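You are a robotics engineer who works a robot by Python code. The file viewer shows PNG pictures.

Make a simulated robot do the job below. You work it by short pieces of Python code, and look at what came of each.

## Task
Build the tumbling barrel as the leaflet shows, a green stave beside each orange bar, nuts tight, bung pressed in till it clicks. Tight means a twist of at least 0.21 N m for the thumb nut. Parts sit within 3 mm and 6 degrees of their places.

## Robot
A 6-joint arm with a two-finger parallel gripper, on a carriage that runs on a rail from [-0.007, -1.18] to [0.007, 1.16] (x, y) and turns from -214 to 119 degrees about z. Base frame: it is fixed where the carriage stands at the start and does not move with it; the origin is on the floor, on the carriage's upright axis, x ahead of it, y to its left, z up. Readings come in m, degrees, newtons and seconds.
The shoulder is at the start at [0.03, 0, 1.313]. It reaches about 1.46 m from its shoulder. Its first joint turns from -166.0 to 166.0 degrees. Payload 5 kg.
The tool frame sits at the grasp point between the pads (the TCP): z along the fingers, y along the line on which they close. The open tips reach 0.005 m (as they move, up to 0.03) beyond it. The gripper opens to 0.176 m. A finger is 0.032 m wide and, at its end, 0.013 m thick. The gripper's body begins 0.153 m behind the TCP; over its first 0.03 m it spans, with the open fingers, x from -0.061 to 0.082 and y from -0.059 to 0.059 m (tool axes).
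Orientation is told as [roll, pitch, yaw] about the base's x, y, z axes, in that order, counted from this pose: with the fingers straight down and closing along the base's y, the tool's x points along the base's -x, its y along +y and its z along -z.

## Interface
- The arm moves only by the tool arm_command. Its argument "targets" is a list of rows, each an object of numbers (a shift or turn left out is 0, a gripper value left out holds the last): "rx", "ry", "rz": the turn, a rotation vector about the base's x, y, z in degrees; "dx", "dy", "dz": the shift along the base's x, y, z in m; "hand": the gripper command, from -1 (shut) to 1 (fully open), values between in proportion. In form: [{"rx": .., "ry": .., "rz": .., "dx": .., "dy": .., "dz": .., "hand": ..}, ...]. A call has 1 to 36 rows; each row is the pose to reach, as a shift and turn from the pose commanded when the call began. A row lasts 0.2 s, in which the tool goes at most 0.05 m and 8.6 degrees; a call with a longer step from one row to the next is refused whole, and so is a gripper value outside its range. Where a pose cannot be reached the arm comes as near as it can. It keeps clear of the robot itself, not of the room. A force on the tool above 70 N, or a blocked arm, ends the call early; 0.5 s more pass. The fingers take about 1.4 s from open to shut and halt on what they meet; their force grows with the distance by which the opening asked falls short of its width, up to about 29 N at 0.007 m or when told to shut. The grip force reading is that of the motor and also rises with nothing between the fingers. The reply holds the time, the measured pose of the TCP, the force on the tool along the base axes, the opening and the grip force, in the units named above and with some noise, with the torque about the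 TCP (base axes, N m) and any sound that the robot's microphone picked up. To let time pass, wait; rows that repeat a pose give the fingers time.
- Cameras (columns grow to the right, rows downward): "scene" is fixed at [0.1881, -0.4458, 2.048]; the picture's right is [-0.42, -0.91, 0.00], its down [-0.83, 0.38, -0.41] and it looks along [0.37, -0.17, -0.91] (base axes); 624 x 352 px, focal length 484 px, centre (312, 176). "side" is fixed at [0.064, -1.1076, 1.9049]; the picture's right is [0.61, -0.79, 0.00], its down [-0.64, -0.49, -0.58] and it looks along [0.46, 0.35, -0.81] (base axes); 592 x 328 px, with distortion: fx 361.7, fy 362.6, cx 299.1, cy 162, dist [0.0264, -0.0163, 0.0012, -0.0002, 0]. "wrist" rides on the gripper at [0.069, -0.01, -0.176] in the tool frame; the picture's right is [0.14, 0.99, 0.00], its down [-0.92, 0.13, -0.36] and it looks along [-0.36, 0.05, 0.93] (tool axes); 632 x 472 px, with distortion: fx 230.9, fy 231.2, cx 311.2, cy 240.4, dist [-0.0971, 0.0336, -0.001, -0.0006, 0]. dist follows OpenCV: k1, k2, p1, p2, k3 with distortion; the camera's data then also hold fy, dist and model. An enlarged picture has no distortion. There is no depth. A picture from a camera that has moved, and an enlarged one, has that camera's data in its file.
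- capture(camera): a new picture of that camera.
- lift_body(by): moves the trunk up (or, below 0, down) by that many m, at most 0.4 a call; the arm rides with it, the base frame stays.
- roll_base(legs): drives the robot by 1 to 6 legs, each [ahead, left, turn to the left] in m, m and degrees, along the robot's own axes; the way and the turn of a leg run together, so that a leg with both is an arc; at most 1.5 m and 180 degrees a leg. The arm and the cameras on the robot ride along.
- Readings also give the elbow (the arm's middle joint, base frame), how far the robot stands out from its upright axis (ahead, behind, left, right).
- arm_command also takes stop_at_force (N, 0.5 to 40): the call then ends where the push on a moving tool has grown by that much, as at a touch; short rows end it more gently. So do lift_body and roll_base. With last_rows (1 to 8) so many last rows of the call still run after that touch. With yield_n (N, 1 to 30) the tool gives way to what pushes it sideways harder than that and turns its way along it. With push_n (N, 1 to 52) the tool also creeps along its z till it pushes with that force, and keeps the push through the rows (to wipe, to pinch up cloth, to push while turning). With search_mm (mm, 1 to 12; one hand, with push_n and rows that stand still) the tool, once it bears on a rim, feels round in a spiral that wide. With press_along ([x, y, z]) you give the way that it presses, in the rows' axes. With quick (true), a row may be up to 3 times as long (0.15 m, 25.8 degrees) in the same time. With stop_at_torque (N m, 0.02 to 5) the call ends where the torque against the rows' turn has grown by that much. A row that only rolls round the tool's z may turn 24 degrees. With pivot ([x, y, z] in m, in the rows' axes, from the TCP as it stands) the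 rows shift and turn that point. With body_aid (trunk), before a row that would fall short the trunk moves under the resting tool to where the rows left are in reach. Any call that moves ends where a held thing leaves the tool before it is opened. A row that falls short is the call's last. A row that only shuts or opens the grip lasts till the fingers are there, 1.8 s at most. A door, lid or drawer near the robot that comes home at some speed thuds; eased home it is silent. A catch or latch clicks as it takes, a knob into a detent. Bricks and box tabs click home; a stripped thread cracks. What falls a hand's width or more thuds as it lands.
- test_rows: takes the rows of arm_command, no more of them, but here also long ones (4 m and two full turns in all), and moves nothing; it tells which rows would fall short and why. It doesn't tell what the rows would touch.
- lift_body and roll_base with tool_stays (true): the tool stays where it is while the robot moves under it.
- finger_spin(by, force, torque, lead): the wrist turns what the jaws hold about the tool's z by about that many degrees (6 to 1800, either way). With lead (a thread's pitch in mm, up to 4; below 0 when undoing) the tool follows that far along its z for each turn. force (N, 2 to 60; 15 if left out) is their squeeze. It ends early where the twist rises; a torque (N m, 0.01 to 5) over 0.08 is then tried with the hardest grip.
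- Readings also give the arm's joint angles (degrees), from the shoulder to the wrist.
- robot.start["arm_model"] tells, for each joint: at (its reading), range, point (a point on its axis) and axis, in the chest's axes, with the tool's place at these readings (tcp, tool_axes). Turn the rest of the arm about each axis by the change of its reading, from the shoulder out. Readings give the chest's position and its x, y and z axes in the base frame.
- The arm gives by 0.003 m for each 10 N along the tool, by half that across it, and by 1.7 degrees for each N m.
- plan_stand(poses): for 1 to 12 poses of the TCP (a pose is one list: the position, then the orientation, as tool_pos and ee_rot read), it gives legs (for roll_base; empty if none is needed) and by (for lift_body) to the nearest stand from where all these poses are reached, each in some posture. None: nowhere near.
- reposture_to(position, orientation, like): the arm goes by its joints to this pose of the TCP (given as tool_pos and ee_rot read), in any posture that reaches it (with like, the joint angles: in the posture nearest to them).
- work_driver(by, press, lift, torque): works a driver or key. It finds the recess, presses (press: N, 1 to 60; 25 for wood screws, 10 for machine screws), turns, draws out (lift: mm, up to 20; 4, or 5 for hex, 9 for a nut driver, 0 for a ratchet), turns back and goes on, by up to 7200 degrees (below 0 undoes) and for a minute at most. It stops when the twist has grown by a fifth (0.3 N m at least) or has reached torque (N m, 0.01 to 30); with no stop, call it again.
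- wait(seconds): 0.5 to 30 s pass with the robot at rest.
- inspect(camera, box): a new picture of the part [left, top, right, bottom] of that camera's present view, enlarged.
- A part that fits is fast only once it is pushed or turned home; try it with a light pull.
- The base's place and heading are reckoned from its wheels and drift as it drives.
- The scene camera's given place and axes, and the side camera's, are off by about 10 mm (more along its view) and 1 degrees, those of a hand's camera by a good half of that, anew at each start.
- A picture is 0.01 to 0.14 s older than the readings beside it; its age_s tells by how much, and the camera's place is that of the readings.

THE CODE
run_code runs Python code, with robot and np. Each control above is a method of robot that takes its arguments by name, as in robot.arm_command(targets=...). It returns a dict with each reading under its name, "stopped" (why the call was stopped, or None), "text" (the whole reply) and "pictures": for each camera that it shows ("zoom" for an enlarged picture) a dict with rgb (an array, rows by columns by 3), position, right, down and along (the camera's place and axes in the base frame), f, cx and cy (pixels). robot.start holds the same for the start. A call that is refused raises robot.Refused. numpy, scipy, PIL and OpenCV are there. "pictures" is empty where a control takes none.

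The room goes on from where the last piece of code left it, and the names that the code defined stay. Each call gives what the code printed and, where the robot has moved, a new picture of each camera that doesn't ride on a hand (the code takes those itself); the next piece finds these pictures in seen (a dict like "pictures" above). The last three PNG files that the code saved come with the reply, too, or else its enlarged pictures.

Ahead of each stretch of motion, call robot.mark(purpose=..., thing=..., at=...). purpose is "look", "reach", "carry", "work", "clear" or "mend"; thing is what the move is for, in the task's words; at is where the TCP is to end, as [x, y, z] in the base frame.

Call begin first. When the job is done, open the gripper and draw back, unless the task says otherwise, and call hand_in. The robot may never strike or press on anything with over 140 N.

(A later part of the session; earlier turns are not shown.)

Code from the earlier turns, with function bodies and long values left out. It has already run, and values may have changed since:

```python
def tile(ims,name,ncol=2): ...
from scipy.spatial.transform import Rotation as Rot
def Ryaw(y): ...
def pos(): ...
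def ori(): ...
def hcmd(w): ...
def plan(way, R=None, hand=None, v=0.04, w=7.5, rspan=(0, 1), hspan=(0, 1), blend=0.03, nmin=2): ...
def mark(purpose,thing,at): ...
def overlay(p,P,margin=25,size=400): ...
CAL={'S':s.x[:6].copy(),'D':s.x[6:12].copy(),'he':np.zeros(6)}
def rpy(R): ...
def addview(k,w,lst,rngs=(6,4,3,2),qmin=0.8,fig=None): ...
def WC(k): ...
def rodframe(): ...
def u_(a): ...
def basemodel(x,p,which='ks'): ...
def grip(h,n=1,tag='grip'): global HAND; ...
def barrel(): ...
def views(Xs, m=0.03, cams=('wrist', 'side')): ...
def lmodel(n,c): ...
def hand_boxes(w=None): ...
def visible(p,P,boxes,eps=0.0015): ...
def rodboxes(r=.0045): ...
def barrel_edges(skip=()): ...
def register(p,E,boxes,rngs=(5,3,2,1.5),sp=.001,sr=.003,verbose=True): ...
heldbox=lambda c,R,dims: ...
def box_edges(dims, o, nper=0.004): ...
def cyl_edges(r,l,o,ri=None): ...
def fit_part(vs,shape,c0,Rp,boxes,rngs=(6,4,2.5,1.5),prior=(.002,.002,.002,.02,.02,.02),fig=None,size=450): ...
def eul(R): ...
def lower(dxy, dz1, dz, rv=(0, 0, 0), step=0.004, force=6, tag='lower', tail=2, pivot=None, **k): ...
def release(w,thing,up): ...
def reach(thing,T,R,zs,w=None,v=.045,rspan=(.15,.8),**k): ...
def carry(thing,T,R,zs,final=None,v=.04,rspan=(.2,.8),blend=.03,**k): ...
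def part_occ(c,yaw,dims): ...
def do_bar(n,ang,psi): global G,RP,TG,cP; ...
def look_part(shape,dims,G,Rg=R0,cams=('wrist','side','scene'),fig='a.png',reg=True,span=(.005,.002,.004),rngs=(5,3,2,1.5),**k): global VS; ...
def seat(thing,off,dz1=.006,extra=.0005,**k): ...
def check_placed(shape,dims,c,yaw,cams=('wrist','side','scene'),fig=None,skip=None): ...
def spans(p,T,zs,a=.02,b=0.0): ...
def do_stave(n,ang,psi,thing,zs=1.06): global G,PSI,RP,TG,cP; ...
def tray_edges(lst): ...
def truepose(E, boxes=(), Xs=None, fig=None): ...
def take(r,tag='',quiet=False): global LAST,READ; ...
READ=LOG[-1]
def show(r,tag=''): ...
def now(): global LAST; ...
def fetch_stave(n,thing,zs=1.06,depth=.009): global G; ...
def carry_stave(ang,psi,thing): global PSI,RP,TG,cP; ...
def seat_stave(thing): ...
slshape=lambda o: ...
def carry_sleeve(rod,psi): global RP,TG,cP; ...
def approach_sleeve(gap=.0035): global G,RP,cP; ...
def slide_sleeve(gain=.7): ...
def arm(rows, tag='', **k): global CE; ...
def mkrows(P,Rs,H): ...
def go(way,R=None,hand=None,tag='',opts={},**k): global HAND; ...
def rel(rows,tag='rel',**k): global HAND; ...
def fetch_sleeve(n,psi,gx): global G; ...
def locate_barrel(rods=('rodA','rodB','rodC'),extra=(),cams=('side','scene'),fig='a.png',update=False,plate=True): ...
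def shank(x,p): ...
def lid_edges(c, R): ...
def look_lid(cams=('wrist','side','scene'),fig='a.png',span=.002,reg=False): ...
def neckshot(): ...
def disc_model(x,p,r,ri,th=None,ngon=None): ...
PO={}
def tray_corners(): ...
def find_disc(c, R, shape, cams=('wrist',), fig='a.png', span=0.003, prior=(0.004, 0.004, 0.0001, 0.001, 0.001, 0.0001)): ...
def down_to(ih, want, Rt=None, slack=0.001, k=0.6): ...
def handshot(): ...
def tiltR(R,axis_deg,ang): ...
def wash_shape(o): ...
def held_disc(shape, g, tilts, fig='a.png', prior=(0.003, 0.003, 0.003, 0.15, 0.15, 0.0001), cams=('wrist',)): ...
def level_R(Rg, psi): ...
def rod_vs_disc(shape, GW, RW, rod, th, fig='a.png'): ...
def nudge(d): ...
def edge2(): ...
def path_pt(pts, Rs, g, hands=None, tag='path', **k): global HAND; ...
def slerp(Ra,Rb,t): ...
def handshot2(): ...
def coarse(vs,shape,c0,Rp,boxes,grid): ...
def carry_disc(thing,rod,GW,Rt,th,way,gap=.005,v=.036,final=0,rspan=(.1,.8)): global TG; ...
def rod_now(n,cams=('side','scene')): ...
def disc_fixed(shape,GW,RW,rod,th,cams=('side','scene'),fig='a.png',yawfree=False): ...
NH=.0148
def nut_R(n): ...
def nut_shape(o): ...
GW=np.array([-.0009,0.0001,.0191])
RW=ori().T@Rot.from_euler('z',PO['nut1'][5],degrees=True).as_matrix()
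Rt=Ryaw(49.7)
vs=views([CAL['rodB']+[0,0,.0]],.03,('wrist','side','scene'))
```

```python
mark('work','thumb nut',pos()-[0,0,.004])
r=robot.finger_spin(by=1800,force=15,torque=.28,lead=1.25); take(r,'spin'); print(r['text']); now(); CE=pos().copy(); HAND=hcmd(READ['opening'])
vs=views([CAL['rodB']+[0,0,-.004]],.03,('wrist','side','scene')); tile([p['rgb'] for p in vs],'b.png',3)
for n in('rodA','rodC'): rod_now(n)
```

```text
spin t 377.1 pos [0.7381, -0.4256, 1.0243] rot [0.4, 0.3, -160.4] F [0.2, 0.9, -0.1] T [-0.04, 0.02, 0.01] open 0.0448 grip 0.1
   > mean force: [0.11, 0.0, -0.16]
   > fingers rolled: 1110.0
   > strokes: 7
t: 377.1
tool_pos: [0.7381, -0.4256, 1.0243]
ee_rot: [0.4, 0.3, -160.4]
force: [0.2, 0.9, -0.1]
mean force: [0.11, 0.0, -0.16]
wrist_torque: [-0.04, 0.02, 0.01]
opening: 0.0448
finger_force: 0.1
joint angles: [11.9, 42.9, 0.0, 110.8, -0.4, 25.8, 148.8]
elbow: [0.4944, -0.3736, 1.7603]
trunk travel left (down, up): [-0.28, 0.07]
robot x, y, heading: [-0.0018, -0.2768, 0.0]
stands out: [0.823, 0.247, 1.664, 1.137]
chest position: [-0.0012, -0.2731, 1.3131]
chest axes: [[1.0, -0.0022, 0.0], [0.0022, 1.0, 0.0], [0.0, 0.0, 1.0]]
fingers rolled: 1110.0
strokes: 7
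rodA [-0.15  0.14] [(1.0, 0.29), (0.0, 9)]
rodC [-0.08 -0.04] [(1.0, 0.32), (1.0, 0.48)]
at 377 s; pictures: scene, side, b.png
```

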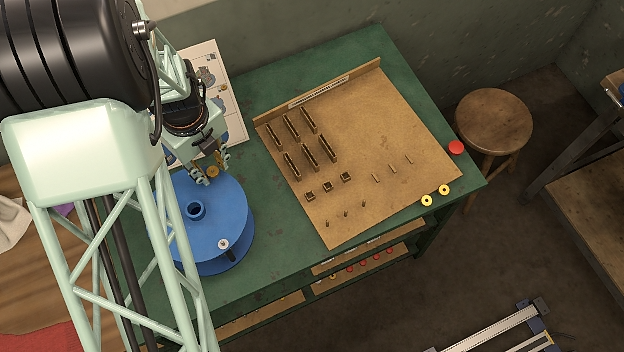

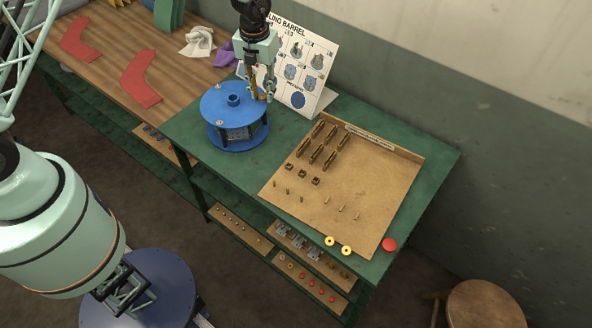

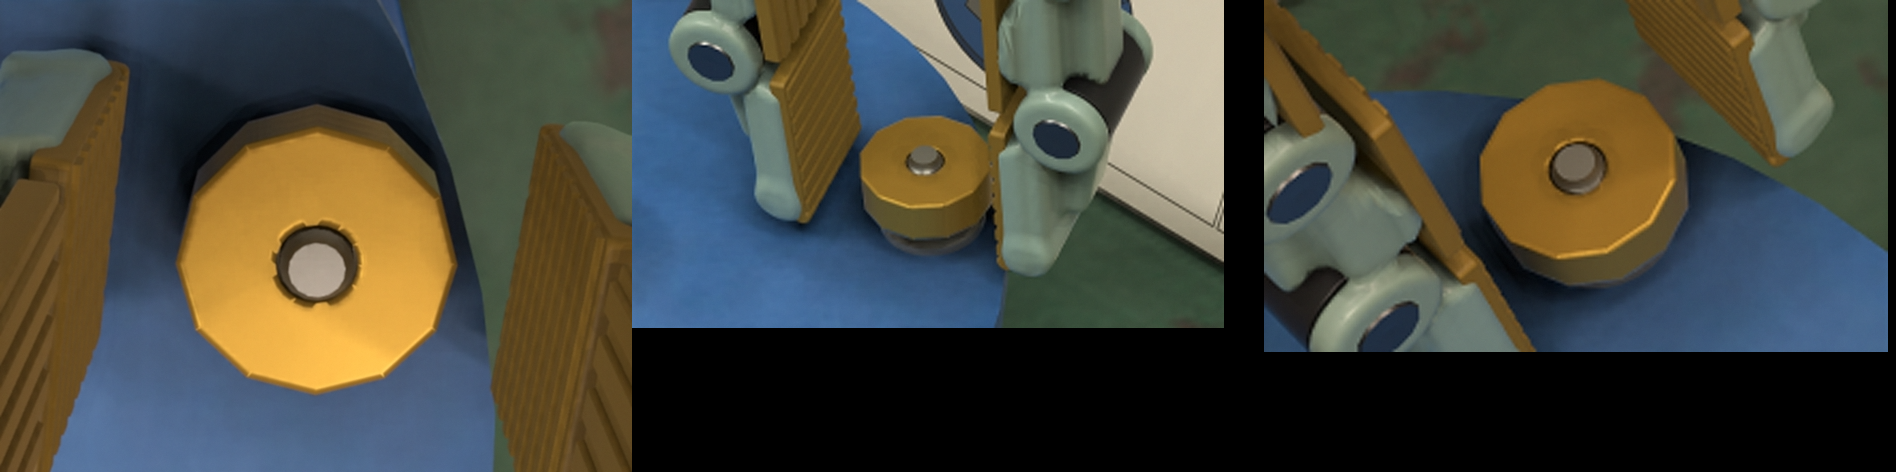

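```python
def nut_on(rod,z0=1.005,cams=('side','scene'),fig='a.png'):
    now(); c0=np.r_[CAL[rod][:2],z0]; vs=views([c0],.022,cams); B=hand_boxes(READ['opening']+.002); best=None
    for yaw in (0,6,12,18,24):
        Rp=Rot.from_euler('z',yaw,degrees=True).as_matrix()
        c1=coarse(vs,nut_shape,c0,Rp,B,np.array([[0,0,z] for z in np.arange(-.004,.0041,.0004)]))
        c,R,q=fit_part(vs,nut_shape,c1,Rp,B,rngs=(2.5,2,1.5),prior=(.0004,.0004,.002,.01,.01,.08))
        sc=sum(a[0]-.3*min(a[1],2) for a in q)
        if best is None or sc>best[0]: best=(sc,c,R,q)
    _,c,R,q=best
    if fig: tile([overlay(p,c+nut_shape(0)[0]@R.T,margin=50,size=500) for p in vs],fig,3)
    print('nut top',c,'yaw',round(np.degrees(np.arctan2(R[1,0],R[0,0]))%30,1),'tilt',np.degrees(R[:2,2]),q); return c,R
nut_on('rodB');
```

```text
nut top [ 0.739  -0.4262  1.0051] yaw 27.0 tilt [-0.852  -0.4059] [(0.85, 0.62), (0.69, 0.29)]
at 377 s; pictures: a.png
```

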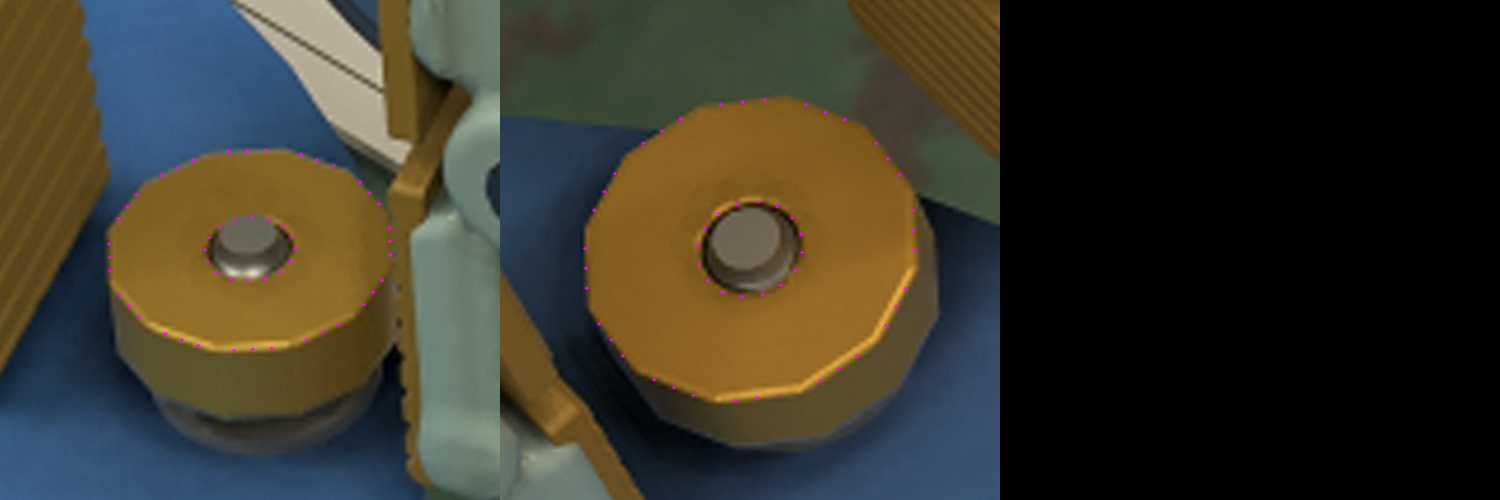

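```python
mark('work','thumb nut',pos()-[0,0,.0005])
r=robot.finger_spin(by=720,force=15,torque=.28,lead=1.25); take(r,'spin'); print(r['text']); now(); CE=pos().copy(); HAND=hcmd(READ['opening'])
nut_on('rodB');
for n in('rodA','rodC'): rod_now(n)
```

```text
spin t 415.8 pos [0.7388, -0.4263, 1.0201] rot [0.0, -0.6, 8.1] F [0.1, 0.3, 0.2] T [0.06, -0.01, 0.0] open 0.0416 grip 0.0
   > mean force: [0.13, -0.03, -0.2]
   > fingers rolled: 364.0
   > strokes: 5
   > stopped: the twist at the wrist rose to the torque asked for
t: 415.8
tool_pos: [0.7388, -0.4263, 1.0201]
ee_rot: [0.0, -0.6, 8.1]
force: [0.1, 0.3, 0.2]
mean force: [0.13, -0.03, -0.2]
wrist_torque: [0.06, -0.01, 0.0]
opening: 0.0416
finger_force: 0.0
joint angles: [12.0, 43.2, 0.0, 110.8, 0.3, 25.6, -20.5]
elbow: [0.494, -0.3735, 1.7563]
trunk travel left (down, up): [-0.28, 0.07]
robot x, y, heading: [-0.0018, -0.2768, 0.0]
stands out: [0.803, 0.247, 1.664, 1.137]
chest position: [-0.0012, -0.2731, 1.3131]
chest axes: [[1.0, -0.0022, 0.0], [0.0022, 1.0, 0.0], [0.0, 0.0, 1.0]]
fingers rolled: 364.0
strokes: 5
stopped: the twist at the wrist rose to the torque asked for
nut top [ 0.7388 -0.4262  1.0042] yaw 14.8 tilt [-0.7543 -0.1488] [(0.7, 0.66), (0.73, 0.34)]
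rodA [-0.15  0.12] [(1.0, 0.34), (0.0, 9)]
rodC [-0.08 -0.04] [(1.0, 0.29), (1.0, 0.45)]
at 416 s; pictures: scene, side, a.png
```

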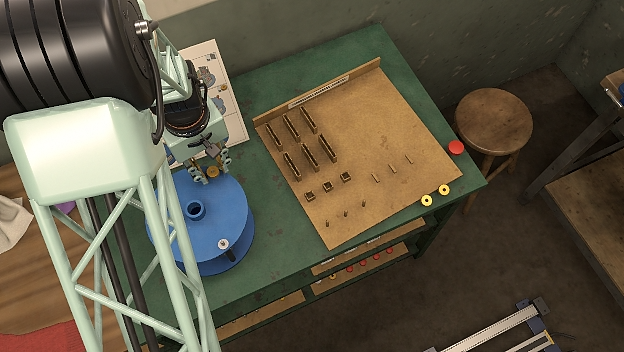

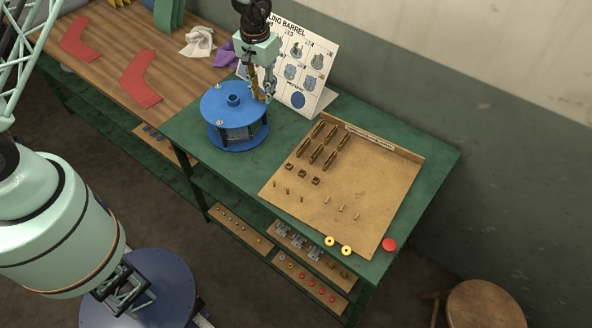

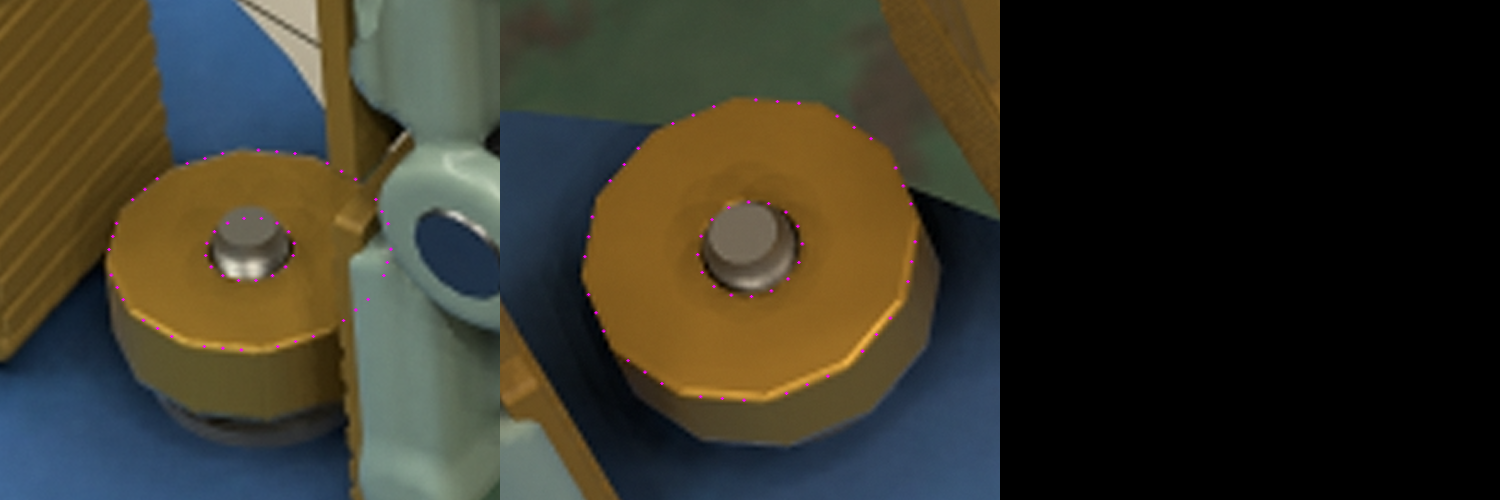

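```python
n='nut2'; Rn=nut_R(n); c=np.array(PO[n][:3]); Rtl=Rot.from_rotvec([PO[n][3],PO[n][4],0]).as_matrix(); Rt=Rtl@Ryaw(PO[n][5]+15); nz=Rtl[:,2]
WANT=np.array([0,0,.0207]); T=c-Rt@WANT; p=pos()
way=[p+[0,0,.055],np.r_[T[:2]+[.07,.2],1.06],T+nz*.09,T+nz*.026]
rows=plan(way,Rt,hcmd(.042),v=.045,rspan=(.15,.8),blend=.04); t=robot.test_rows(targets=rows)['text']; print(len(rows),t)
if 'every row' in t:
    mark('clear','thumb nut',p+[0,0,.055]); mark('reach','thumb nut',T)
    go(way,Rt,hcmd(.042),v=.045,rspan=(.15,.8),blend=.04)
    ih,RR=find_disc(c,Rn,nut_shape,prior=(.004,.004,.0001,.02,.02,.05))
    print(np.degrees(Rot.from_matrix(ori().T@RR).as_euler('xyz')))
    vs=views([c],.03,('wrist','side')); tile([p['rgb'] for p in vs],'b.png',2)
```

```text
18 every row is in reach
go(18) t 419.9 pos [0.4758, -0.9006, 0.9129] rot [-1.7, -14.5, 7.2] F [-0.2, 0.5, -0.6] T [0.01, -0.05, -0.02] open 0.0416 grip 0.0
   err [-0.3 -0.2  1.2]
seen at [ 0.49   -0.9007  0.8669] map [ 0.4885 -0.9006  0.8665] in tool [-0.0007  0.0002  0.0479] [(0.56, 0.5)]
[ 178.9265   -2.5642 -164.442 ]
at 420 s; pictures: scene, side, a.png, b.png
```

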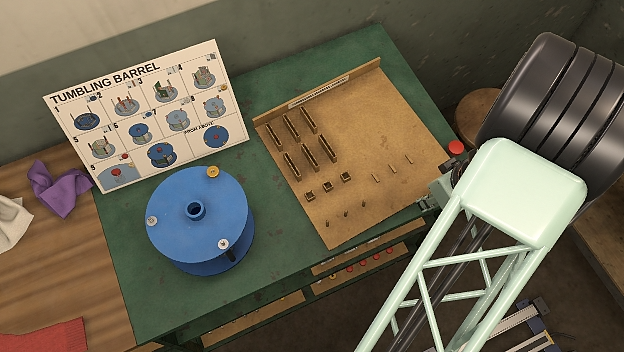

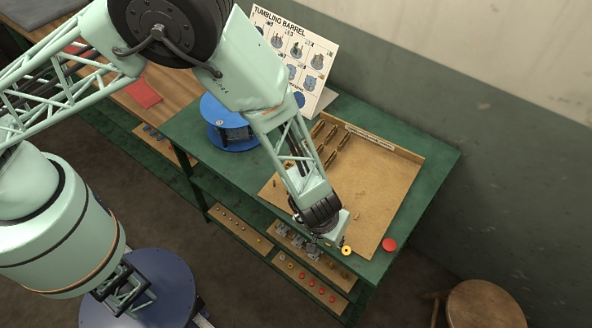

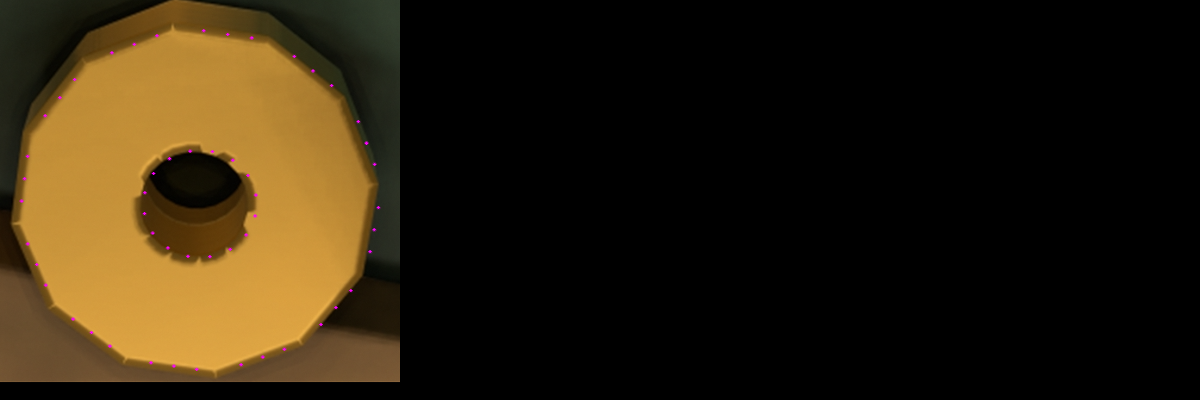

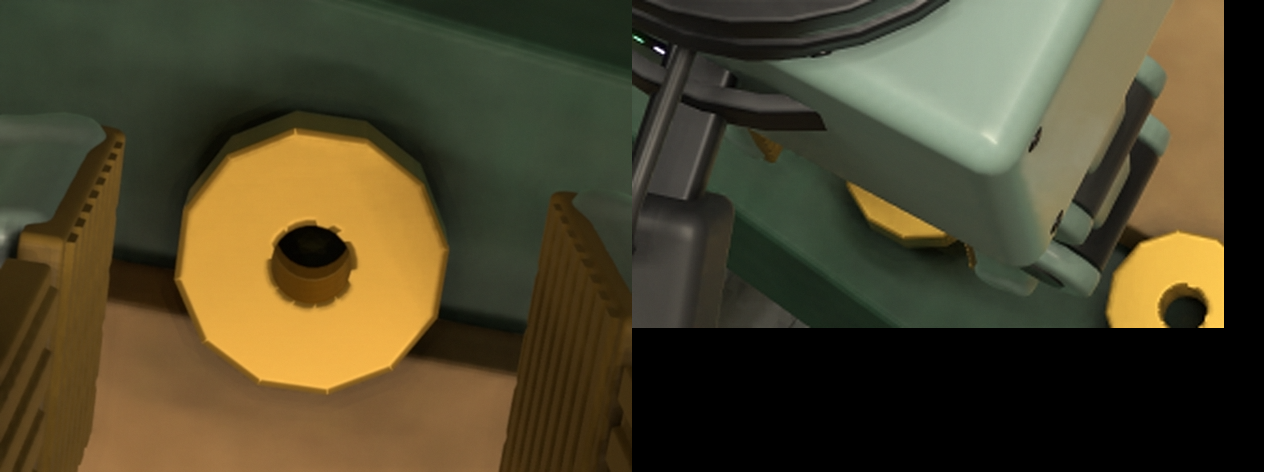

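```python
down_to(ih*[.7,.7,1],WANT,None,slack=0,k=.6)
ih,RR=find_disc(c,Rn,nut_shape,prior=(.004,.004,.0001,.02,.02,.05))
vs=views([c],.03,('wrist','side')); tile([p['rgb'] for p in vs],'b.png',2)
```

```text
down t 420.9 pos [0.4823, -0.9007, 0.886] rot [-1.7, -14.4, 7.2] F [-0.2, 0.1, 0.5] T [0.02, 0.0, 0.02] open 0.0419 grip 0.3
   err [-1.4 -0.3 -0.4]
seen at [ 0.4891 -0.9019  0.8667] map [ 0.4885 -0.9006  0.8665] in tool [-0.0013 -0.001   0.0204] [(0.54, 0.62)]
at 421 s; pictures: scene, side, a.png, b.png
```

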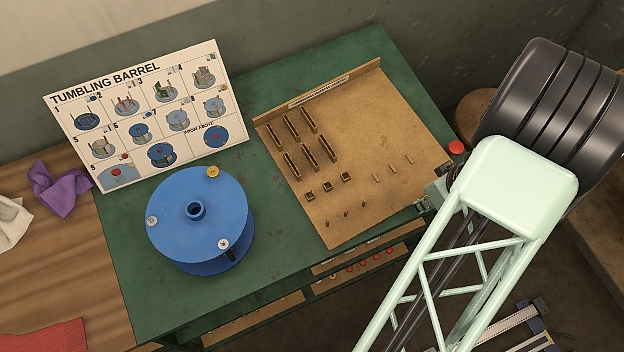

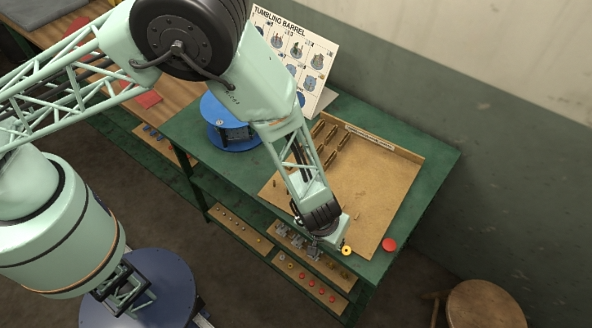

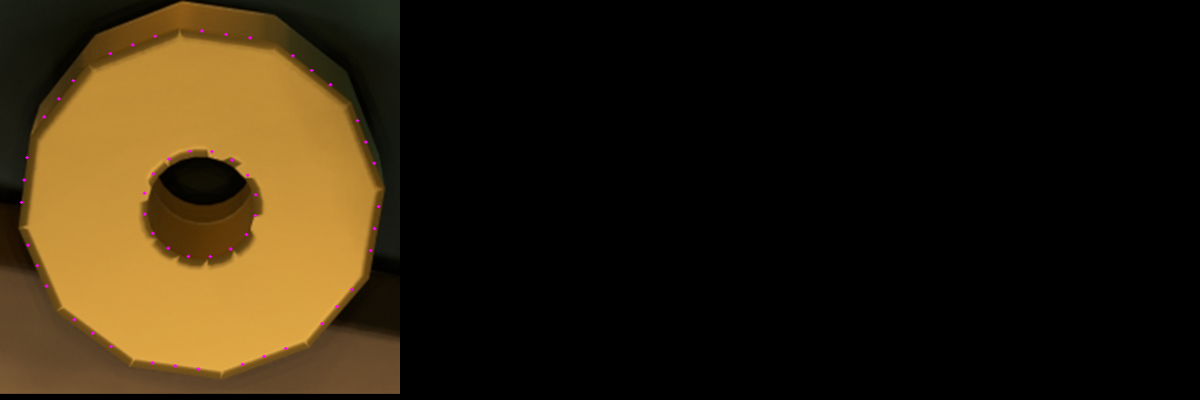

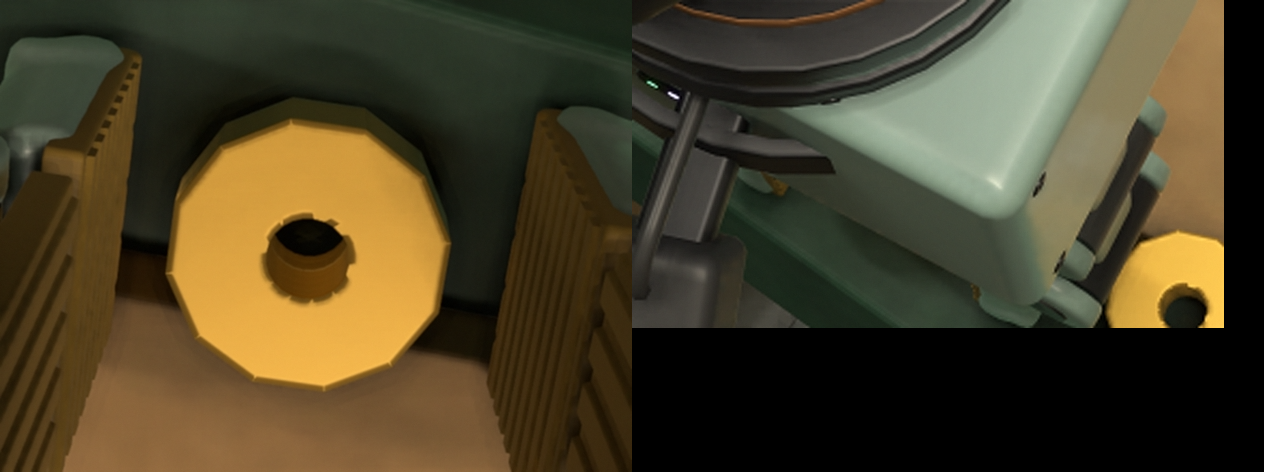

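```python
d=ori()@np.array([-.0007,-.0002,0]); mark('reach','thumb nut',pos()+d)
rel([np.r_[d,hcmd(.038)],np.r_[d,hcmd(.034)]],tag='settle'); grip(hcmd(.021))
ih,RR=find_disc(c,Rn,nut_shape,prior=(.004,.004,.0001,.02,.02,.05))
if READ['opening']>.025:
    mark('carry','thumb nut',pos()+nz*.025)
    rel([nz*s for s in(.002,.006,.011,.017,.025)],tag='lift')
    GW,RW=held_disc(nut_shape,ih,[ori().T@RR],cams=('wrist',),prior=(.003,.003,.0003,.03,.03,.05))
```

```text
settle t 421.6 pos [0.4834, -0.9004, 0.8854] rot [-1.7, -14.5, 7.2] F [0.7, -1.2, 0.3] T [-0.03, 0.02, 0.02] open 0.034 grip 0.0
   err [-0.1  0.2 -0.8]
grip t 422.3 pos [0.4834, -0.9004, 0.8854] rot [-1.7, -14.5, 7.2] F [-0.2, -0.3, 0.3] T [-0.01, -0.03, 0.0] open 0.0303 grip 28.5
   > mean force: [-0.16, -0.24, -0.13]
seen at [ 0.4894 -0.9003  0.8668] map [ 0.4885 -0.9006  0.8665] in tool [0.0001 0.0006 0.0198] [(0.46, 0.51)]
lift t 423.8 pos [0.4779, -0.9017, 0.9103] rot [-1.7, -14.4, 7.2] F [1.0, -0.8, -0.3] T [0.05, 0.1, 0.01] open 0.0303 grip 28.2
   err [ 0.8 -0.4  0.1]
held at [0.0001 0.0006 0.0197] normal in tool [ 0.0102  0.0664 -0.9977] world [ 0.4841 -0.8999  0.8917] tilt [-15.1347   3.578 ] [(0.38, 0.89)]
at 424 s; pictures: scene, side, a.png
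```

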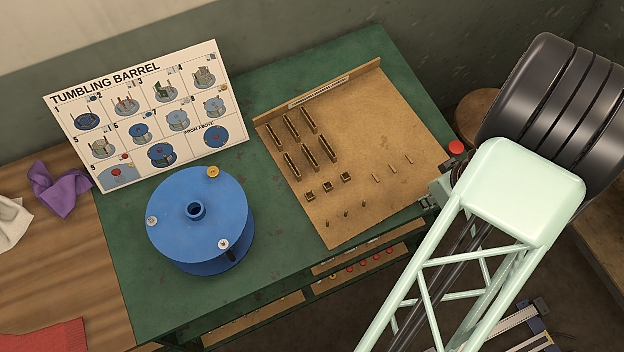

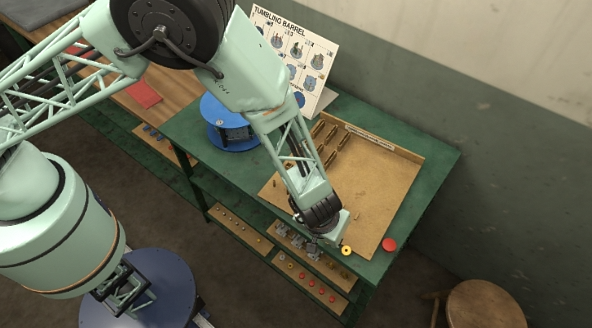

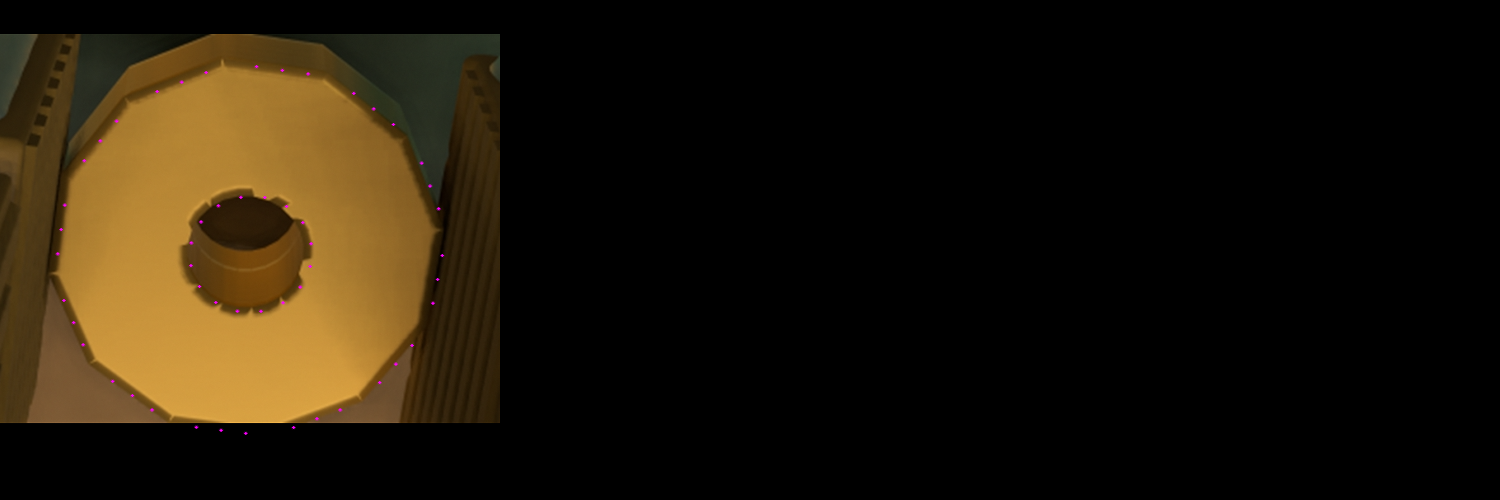

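```python
GW=np.array([.0001,.0002,.0198]); RW=Ryaw(0).T@Rot.from_euler('z',15,degrees=True).as_matrix()
Rt=Ryaw(40)
carry_disc('thumb nut','rodA',GW,Rt,NH,[(.53,-.72)],gap=.005,final=.013,v=.04)
foot,Rf=disc_fixed(nut_shape,GW,RW,'rodA',NH,yawfree=True)
vs=views([CAL['rodA']+[0,0,.005]],.03,('wrist','side','scene')); tile([p['rgb'] for p in vs],'b.png',3)
```

```text
go(23) t 428.7 pos [0.6877, -0.2567, 1.0474] rot [-0.2, -0.5, 40.0] F [0.2, -0.7, -0.9] T [0.03, 0.02, 0.0] open 0.0303 grip 27.8
   err [-0.1 -1.5  0.7]
at [ 0.6886 -0.2552  1.0476] want [ 0.6887 -0.2538  1.0469]
disc top [ 0.6889 -0.2553  1.027 ] pred [ 0.6885 -0.2552  1.0278] tilt [0.4569 0.0482] [(0.66, 0.38), (0.64, 0.4)] foot off [ 0.0003 -0.0016  0.005 ]
at 429 s; pictures: scene, side, a.png, b.png
```

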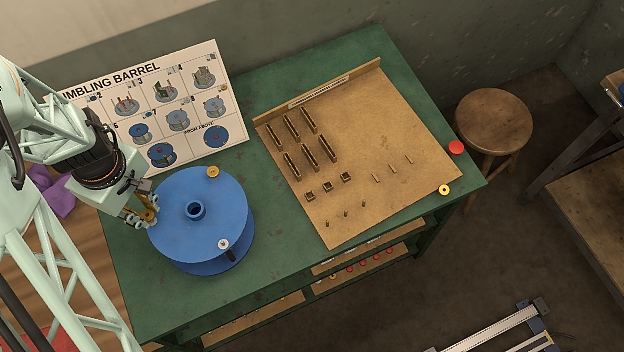

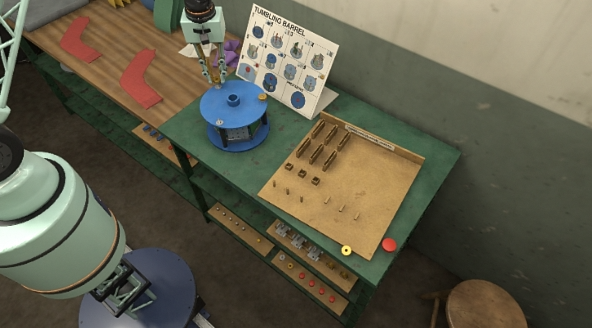

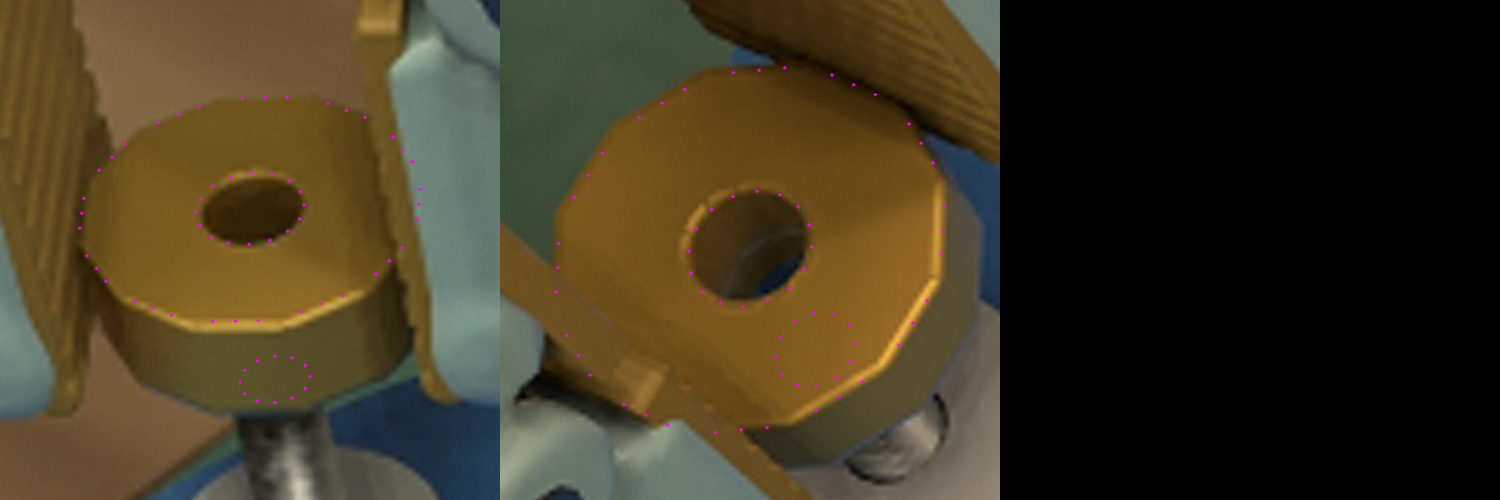

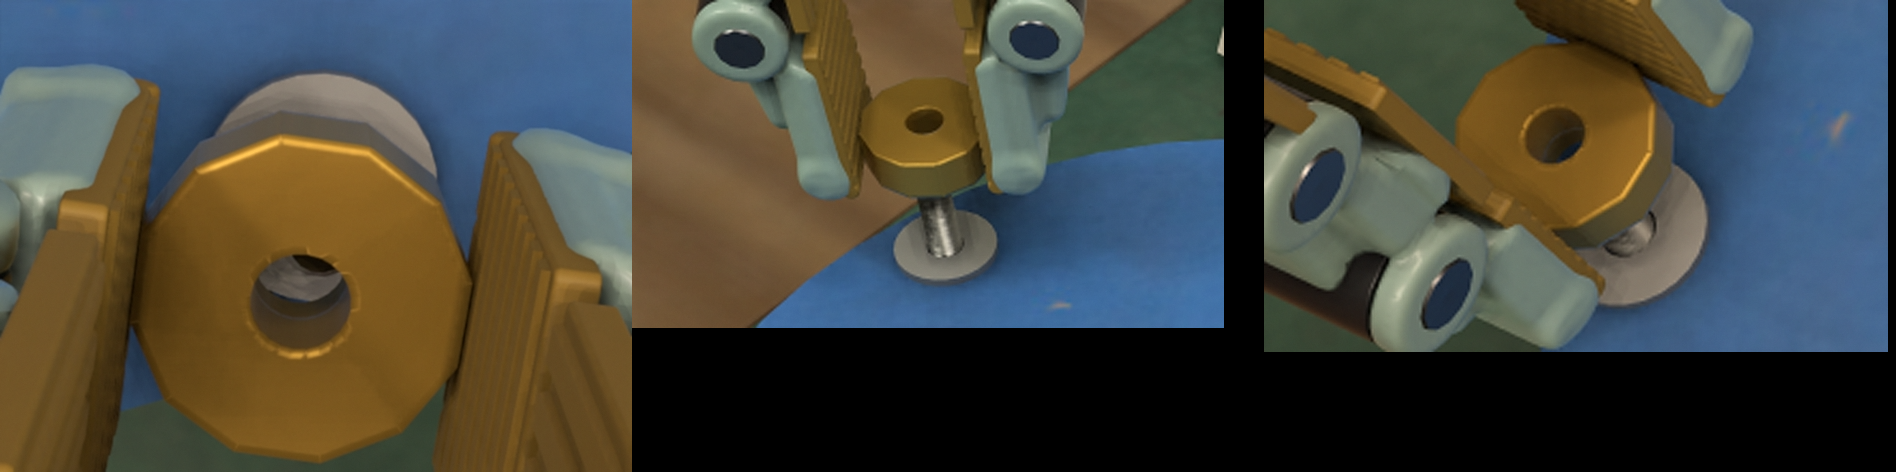

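```python
r=rel([[-.0001,.0009,-z] for z in(.0015,.0035,.006,.009,.012,.015,.018,.020,.022)],tag='on rod',stop_at_force=3.5)
foot,Rf=disc_fixed(nut_shape,GW,RW,'rodA',NH,yawfree=True)
vs=views([CAL['rodA']+[0,0,.0]],.03,('wrist','side','scene')); tile([p['rgb'] for p in vs],'b.png',3)
```

```text
on rod t 430.0 pos [0.688, -0.2531, 1.0428] rot [-0.2, -0.4, 40.2] F [-0.8, 0.3, -0.3] T [-0.03, 0.03, 0.01] open 0.0303 grip 28.2
   > stopped in row 4: the force on the tool changed by as much as was asked; the commanded pose now lies on the row's line, as far along as the tool got
disc top [ 0.6885 -0.2541  1.0224] pred [ 0.6885 -0.2526  1.0232] tilt [-0.5712  0.6218] [(0.73, 0.42), (0.48, 0.57)] foot off [ 0.0001 -0.0006  0.0003]
at 430 s; pictures: scene, side, a.png, b.png
```

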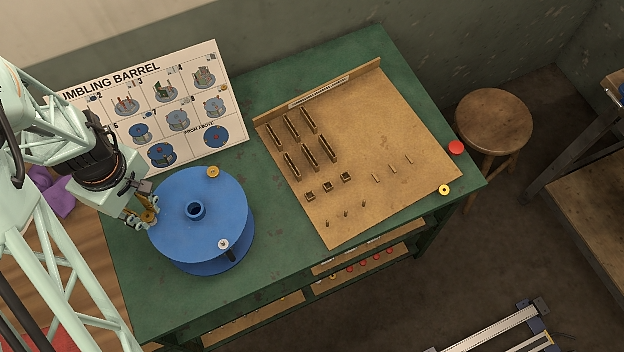

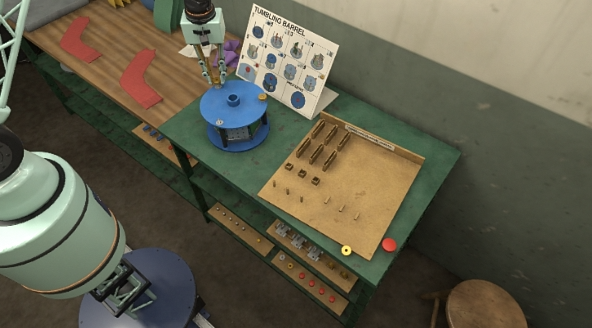

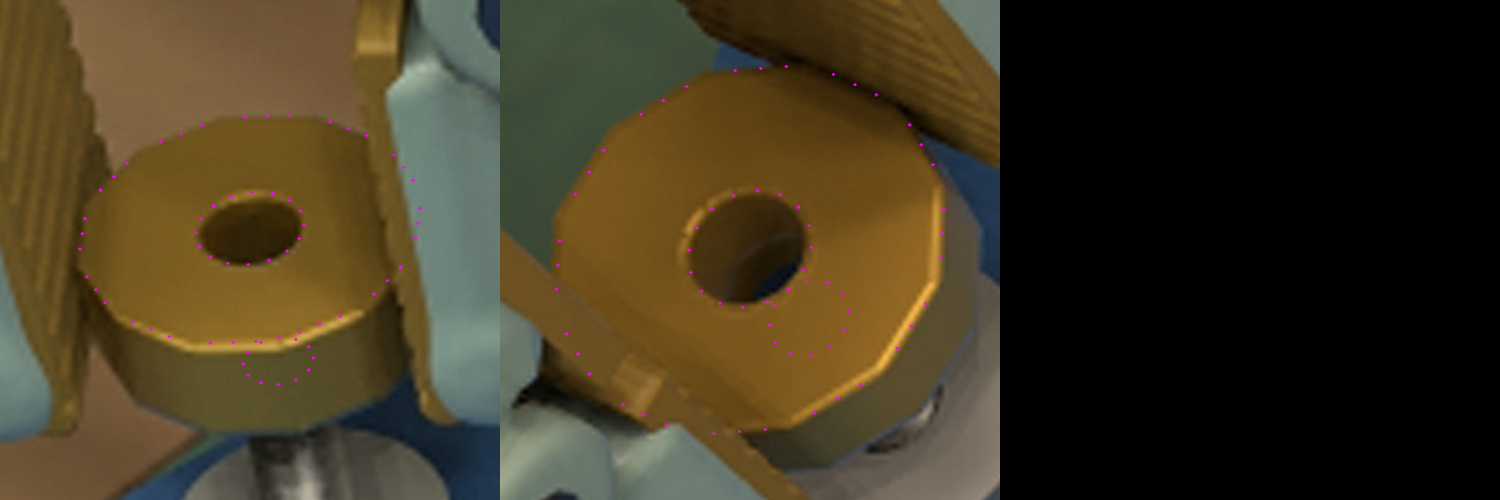

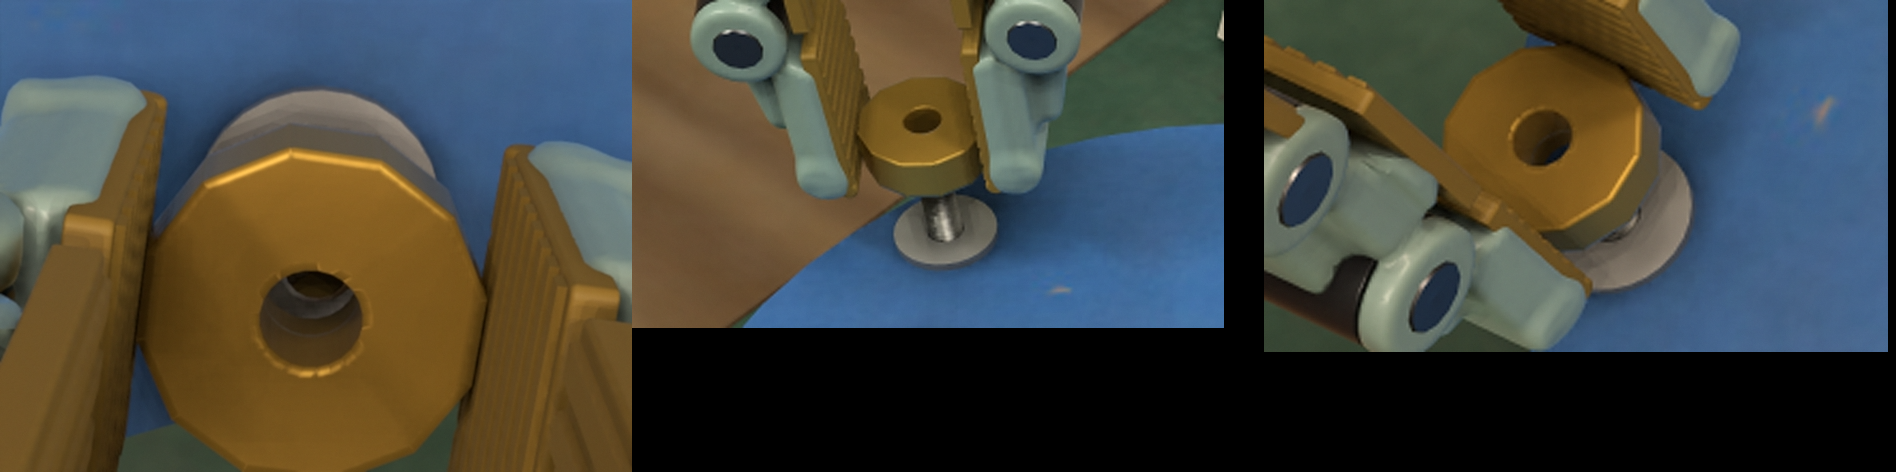

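```python
r=rel([[0,.0004,-z] for z in(.0005,.0015,.003,.005,.008,.011,.014,.016,.0175)],tag='on rod',stop_at_force=4)
foot,Rf=disc_fixed(nut_shape,GW,RW,'rodA',NH,yawfree=True)
vs=views([CAL['rodA']+[0,0,.0]],.03,('wrist','side','scene')); tile([p['rgb'] for p in vs],'b.png',3)
```

```text
on rod t 432.1 pos [0.6875, -0.2531, 1.0301] rot [-0.2, -0.4, 40.2] F [0.6, -1.0, -0.2] T [0.02, 0.03, -0.02] open 0.0303 grip 28.3
   > stopped in row 8: the force on the tool changed by as much as was asked; the commanded pose now lies on the row's line, as far along as the tool got
disc top [ 0.6886 -0.2534  1.0084] pred [ 0.6882 -0.2532  1.0104] tilt [-0.6344 -0.301 ] [(0.64, 0.4), (0.53, 0.42)] foot off [ 0.0002  0.0003 -0.0137]
at 432 s; pictures: scene, side, a.png, b.png
```

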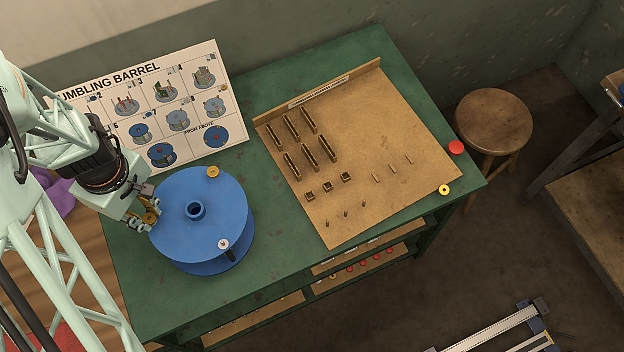

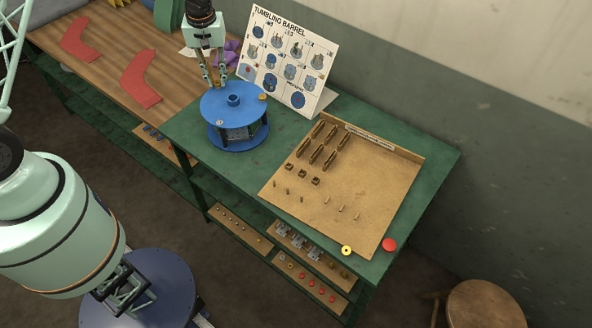

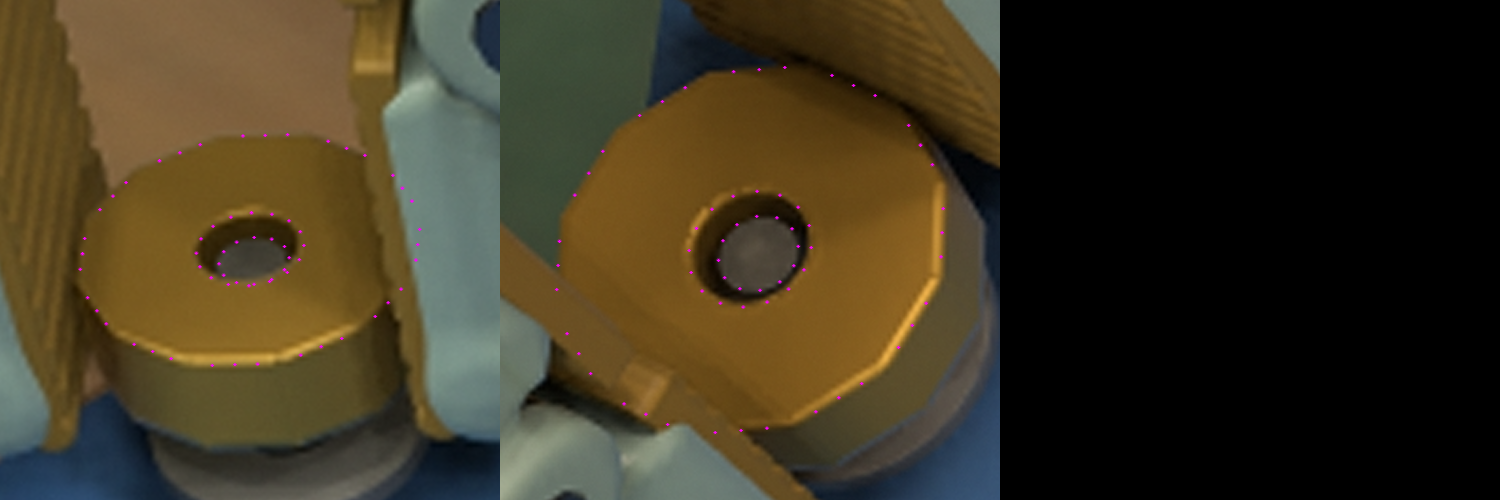

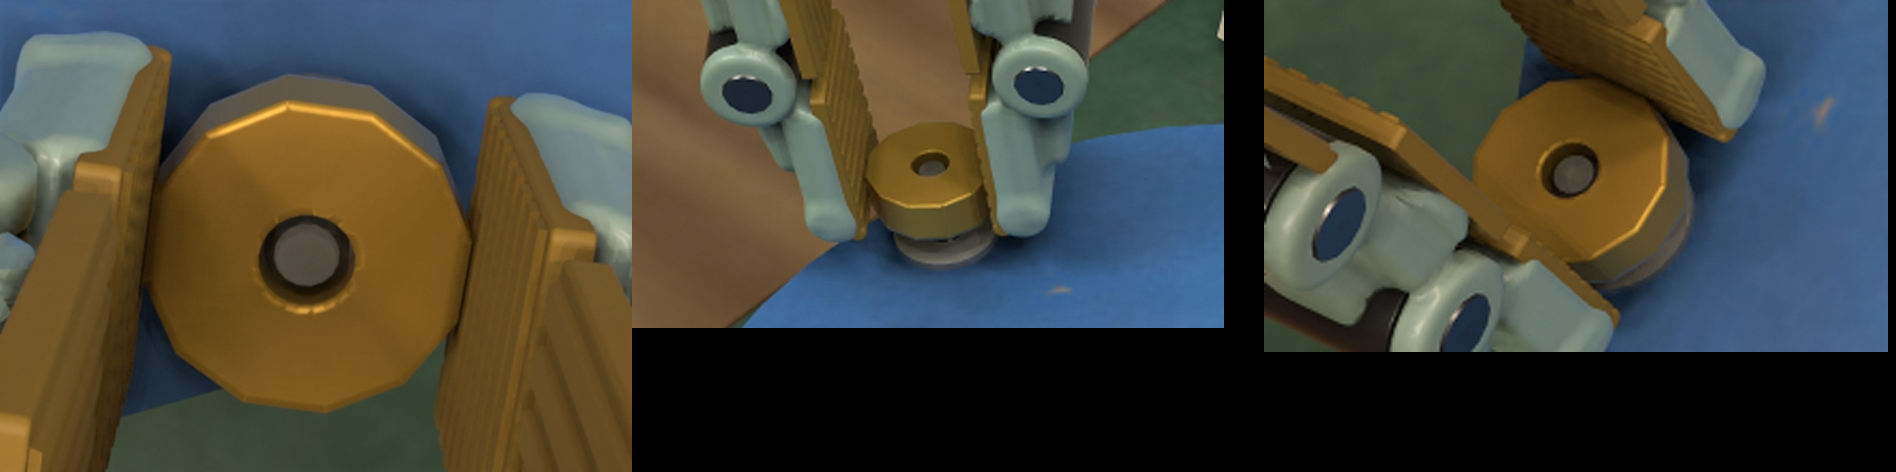

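```python
mark('work','thumb nut',pos()-[0,0,.004])
r=robot.finger_spin(by=1800,force=15,torque=.30,lead=1.25); take(r,'spin'); now(); CE=pos().copy(); HAND=hcmd(READ['opening'])
print([l for l in r['text'].split('\n') if l.startswith(('stopped','sound','fingers','strokes','joint an'))])
nut_on('rodA'); rod_now('rodC');
```

```text
spin t 490.9 pos [0.6868, -0.2535, 1.0246] rot [0.1, -0.6, -150.7] F [0.2, 0.0, 0.7] T [0.03, 0.0, 0.04] open 0.0456 grip 0.0
   > mean force: [-0.19, 0.0, 0.1]
   > fingers rolled: 1090.0
   > strokes: 7
['joint angles: [-2.1, 40.1, 0.0, 119.0, -1.0, 21.3, 153.8]', 'fingers rolled: 1090.0', 'strokes: 7']
nut top [ 0.6884 -0.2535  1.0049] yaw 6.2 tilt [-0.2651 -0.4355] [(0.81, 0.33), (0.54, 0.39)]
rodC [-0.08 -0.04] [(1.0, 0.35), (1.0, 0.45)]
at 491 s; pictures: scene, side, a.png
```

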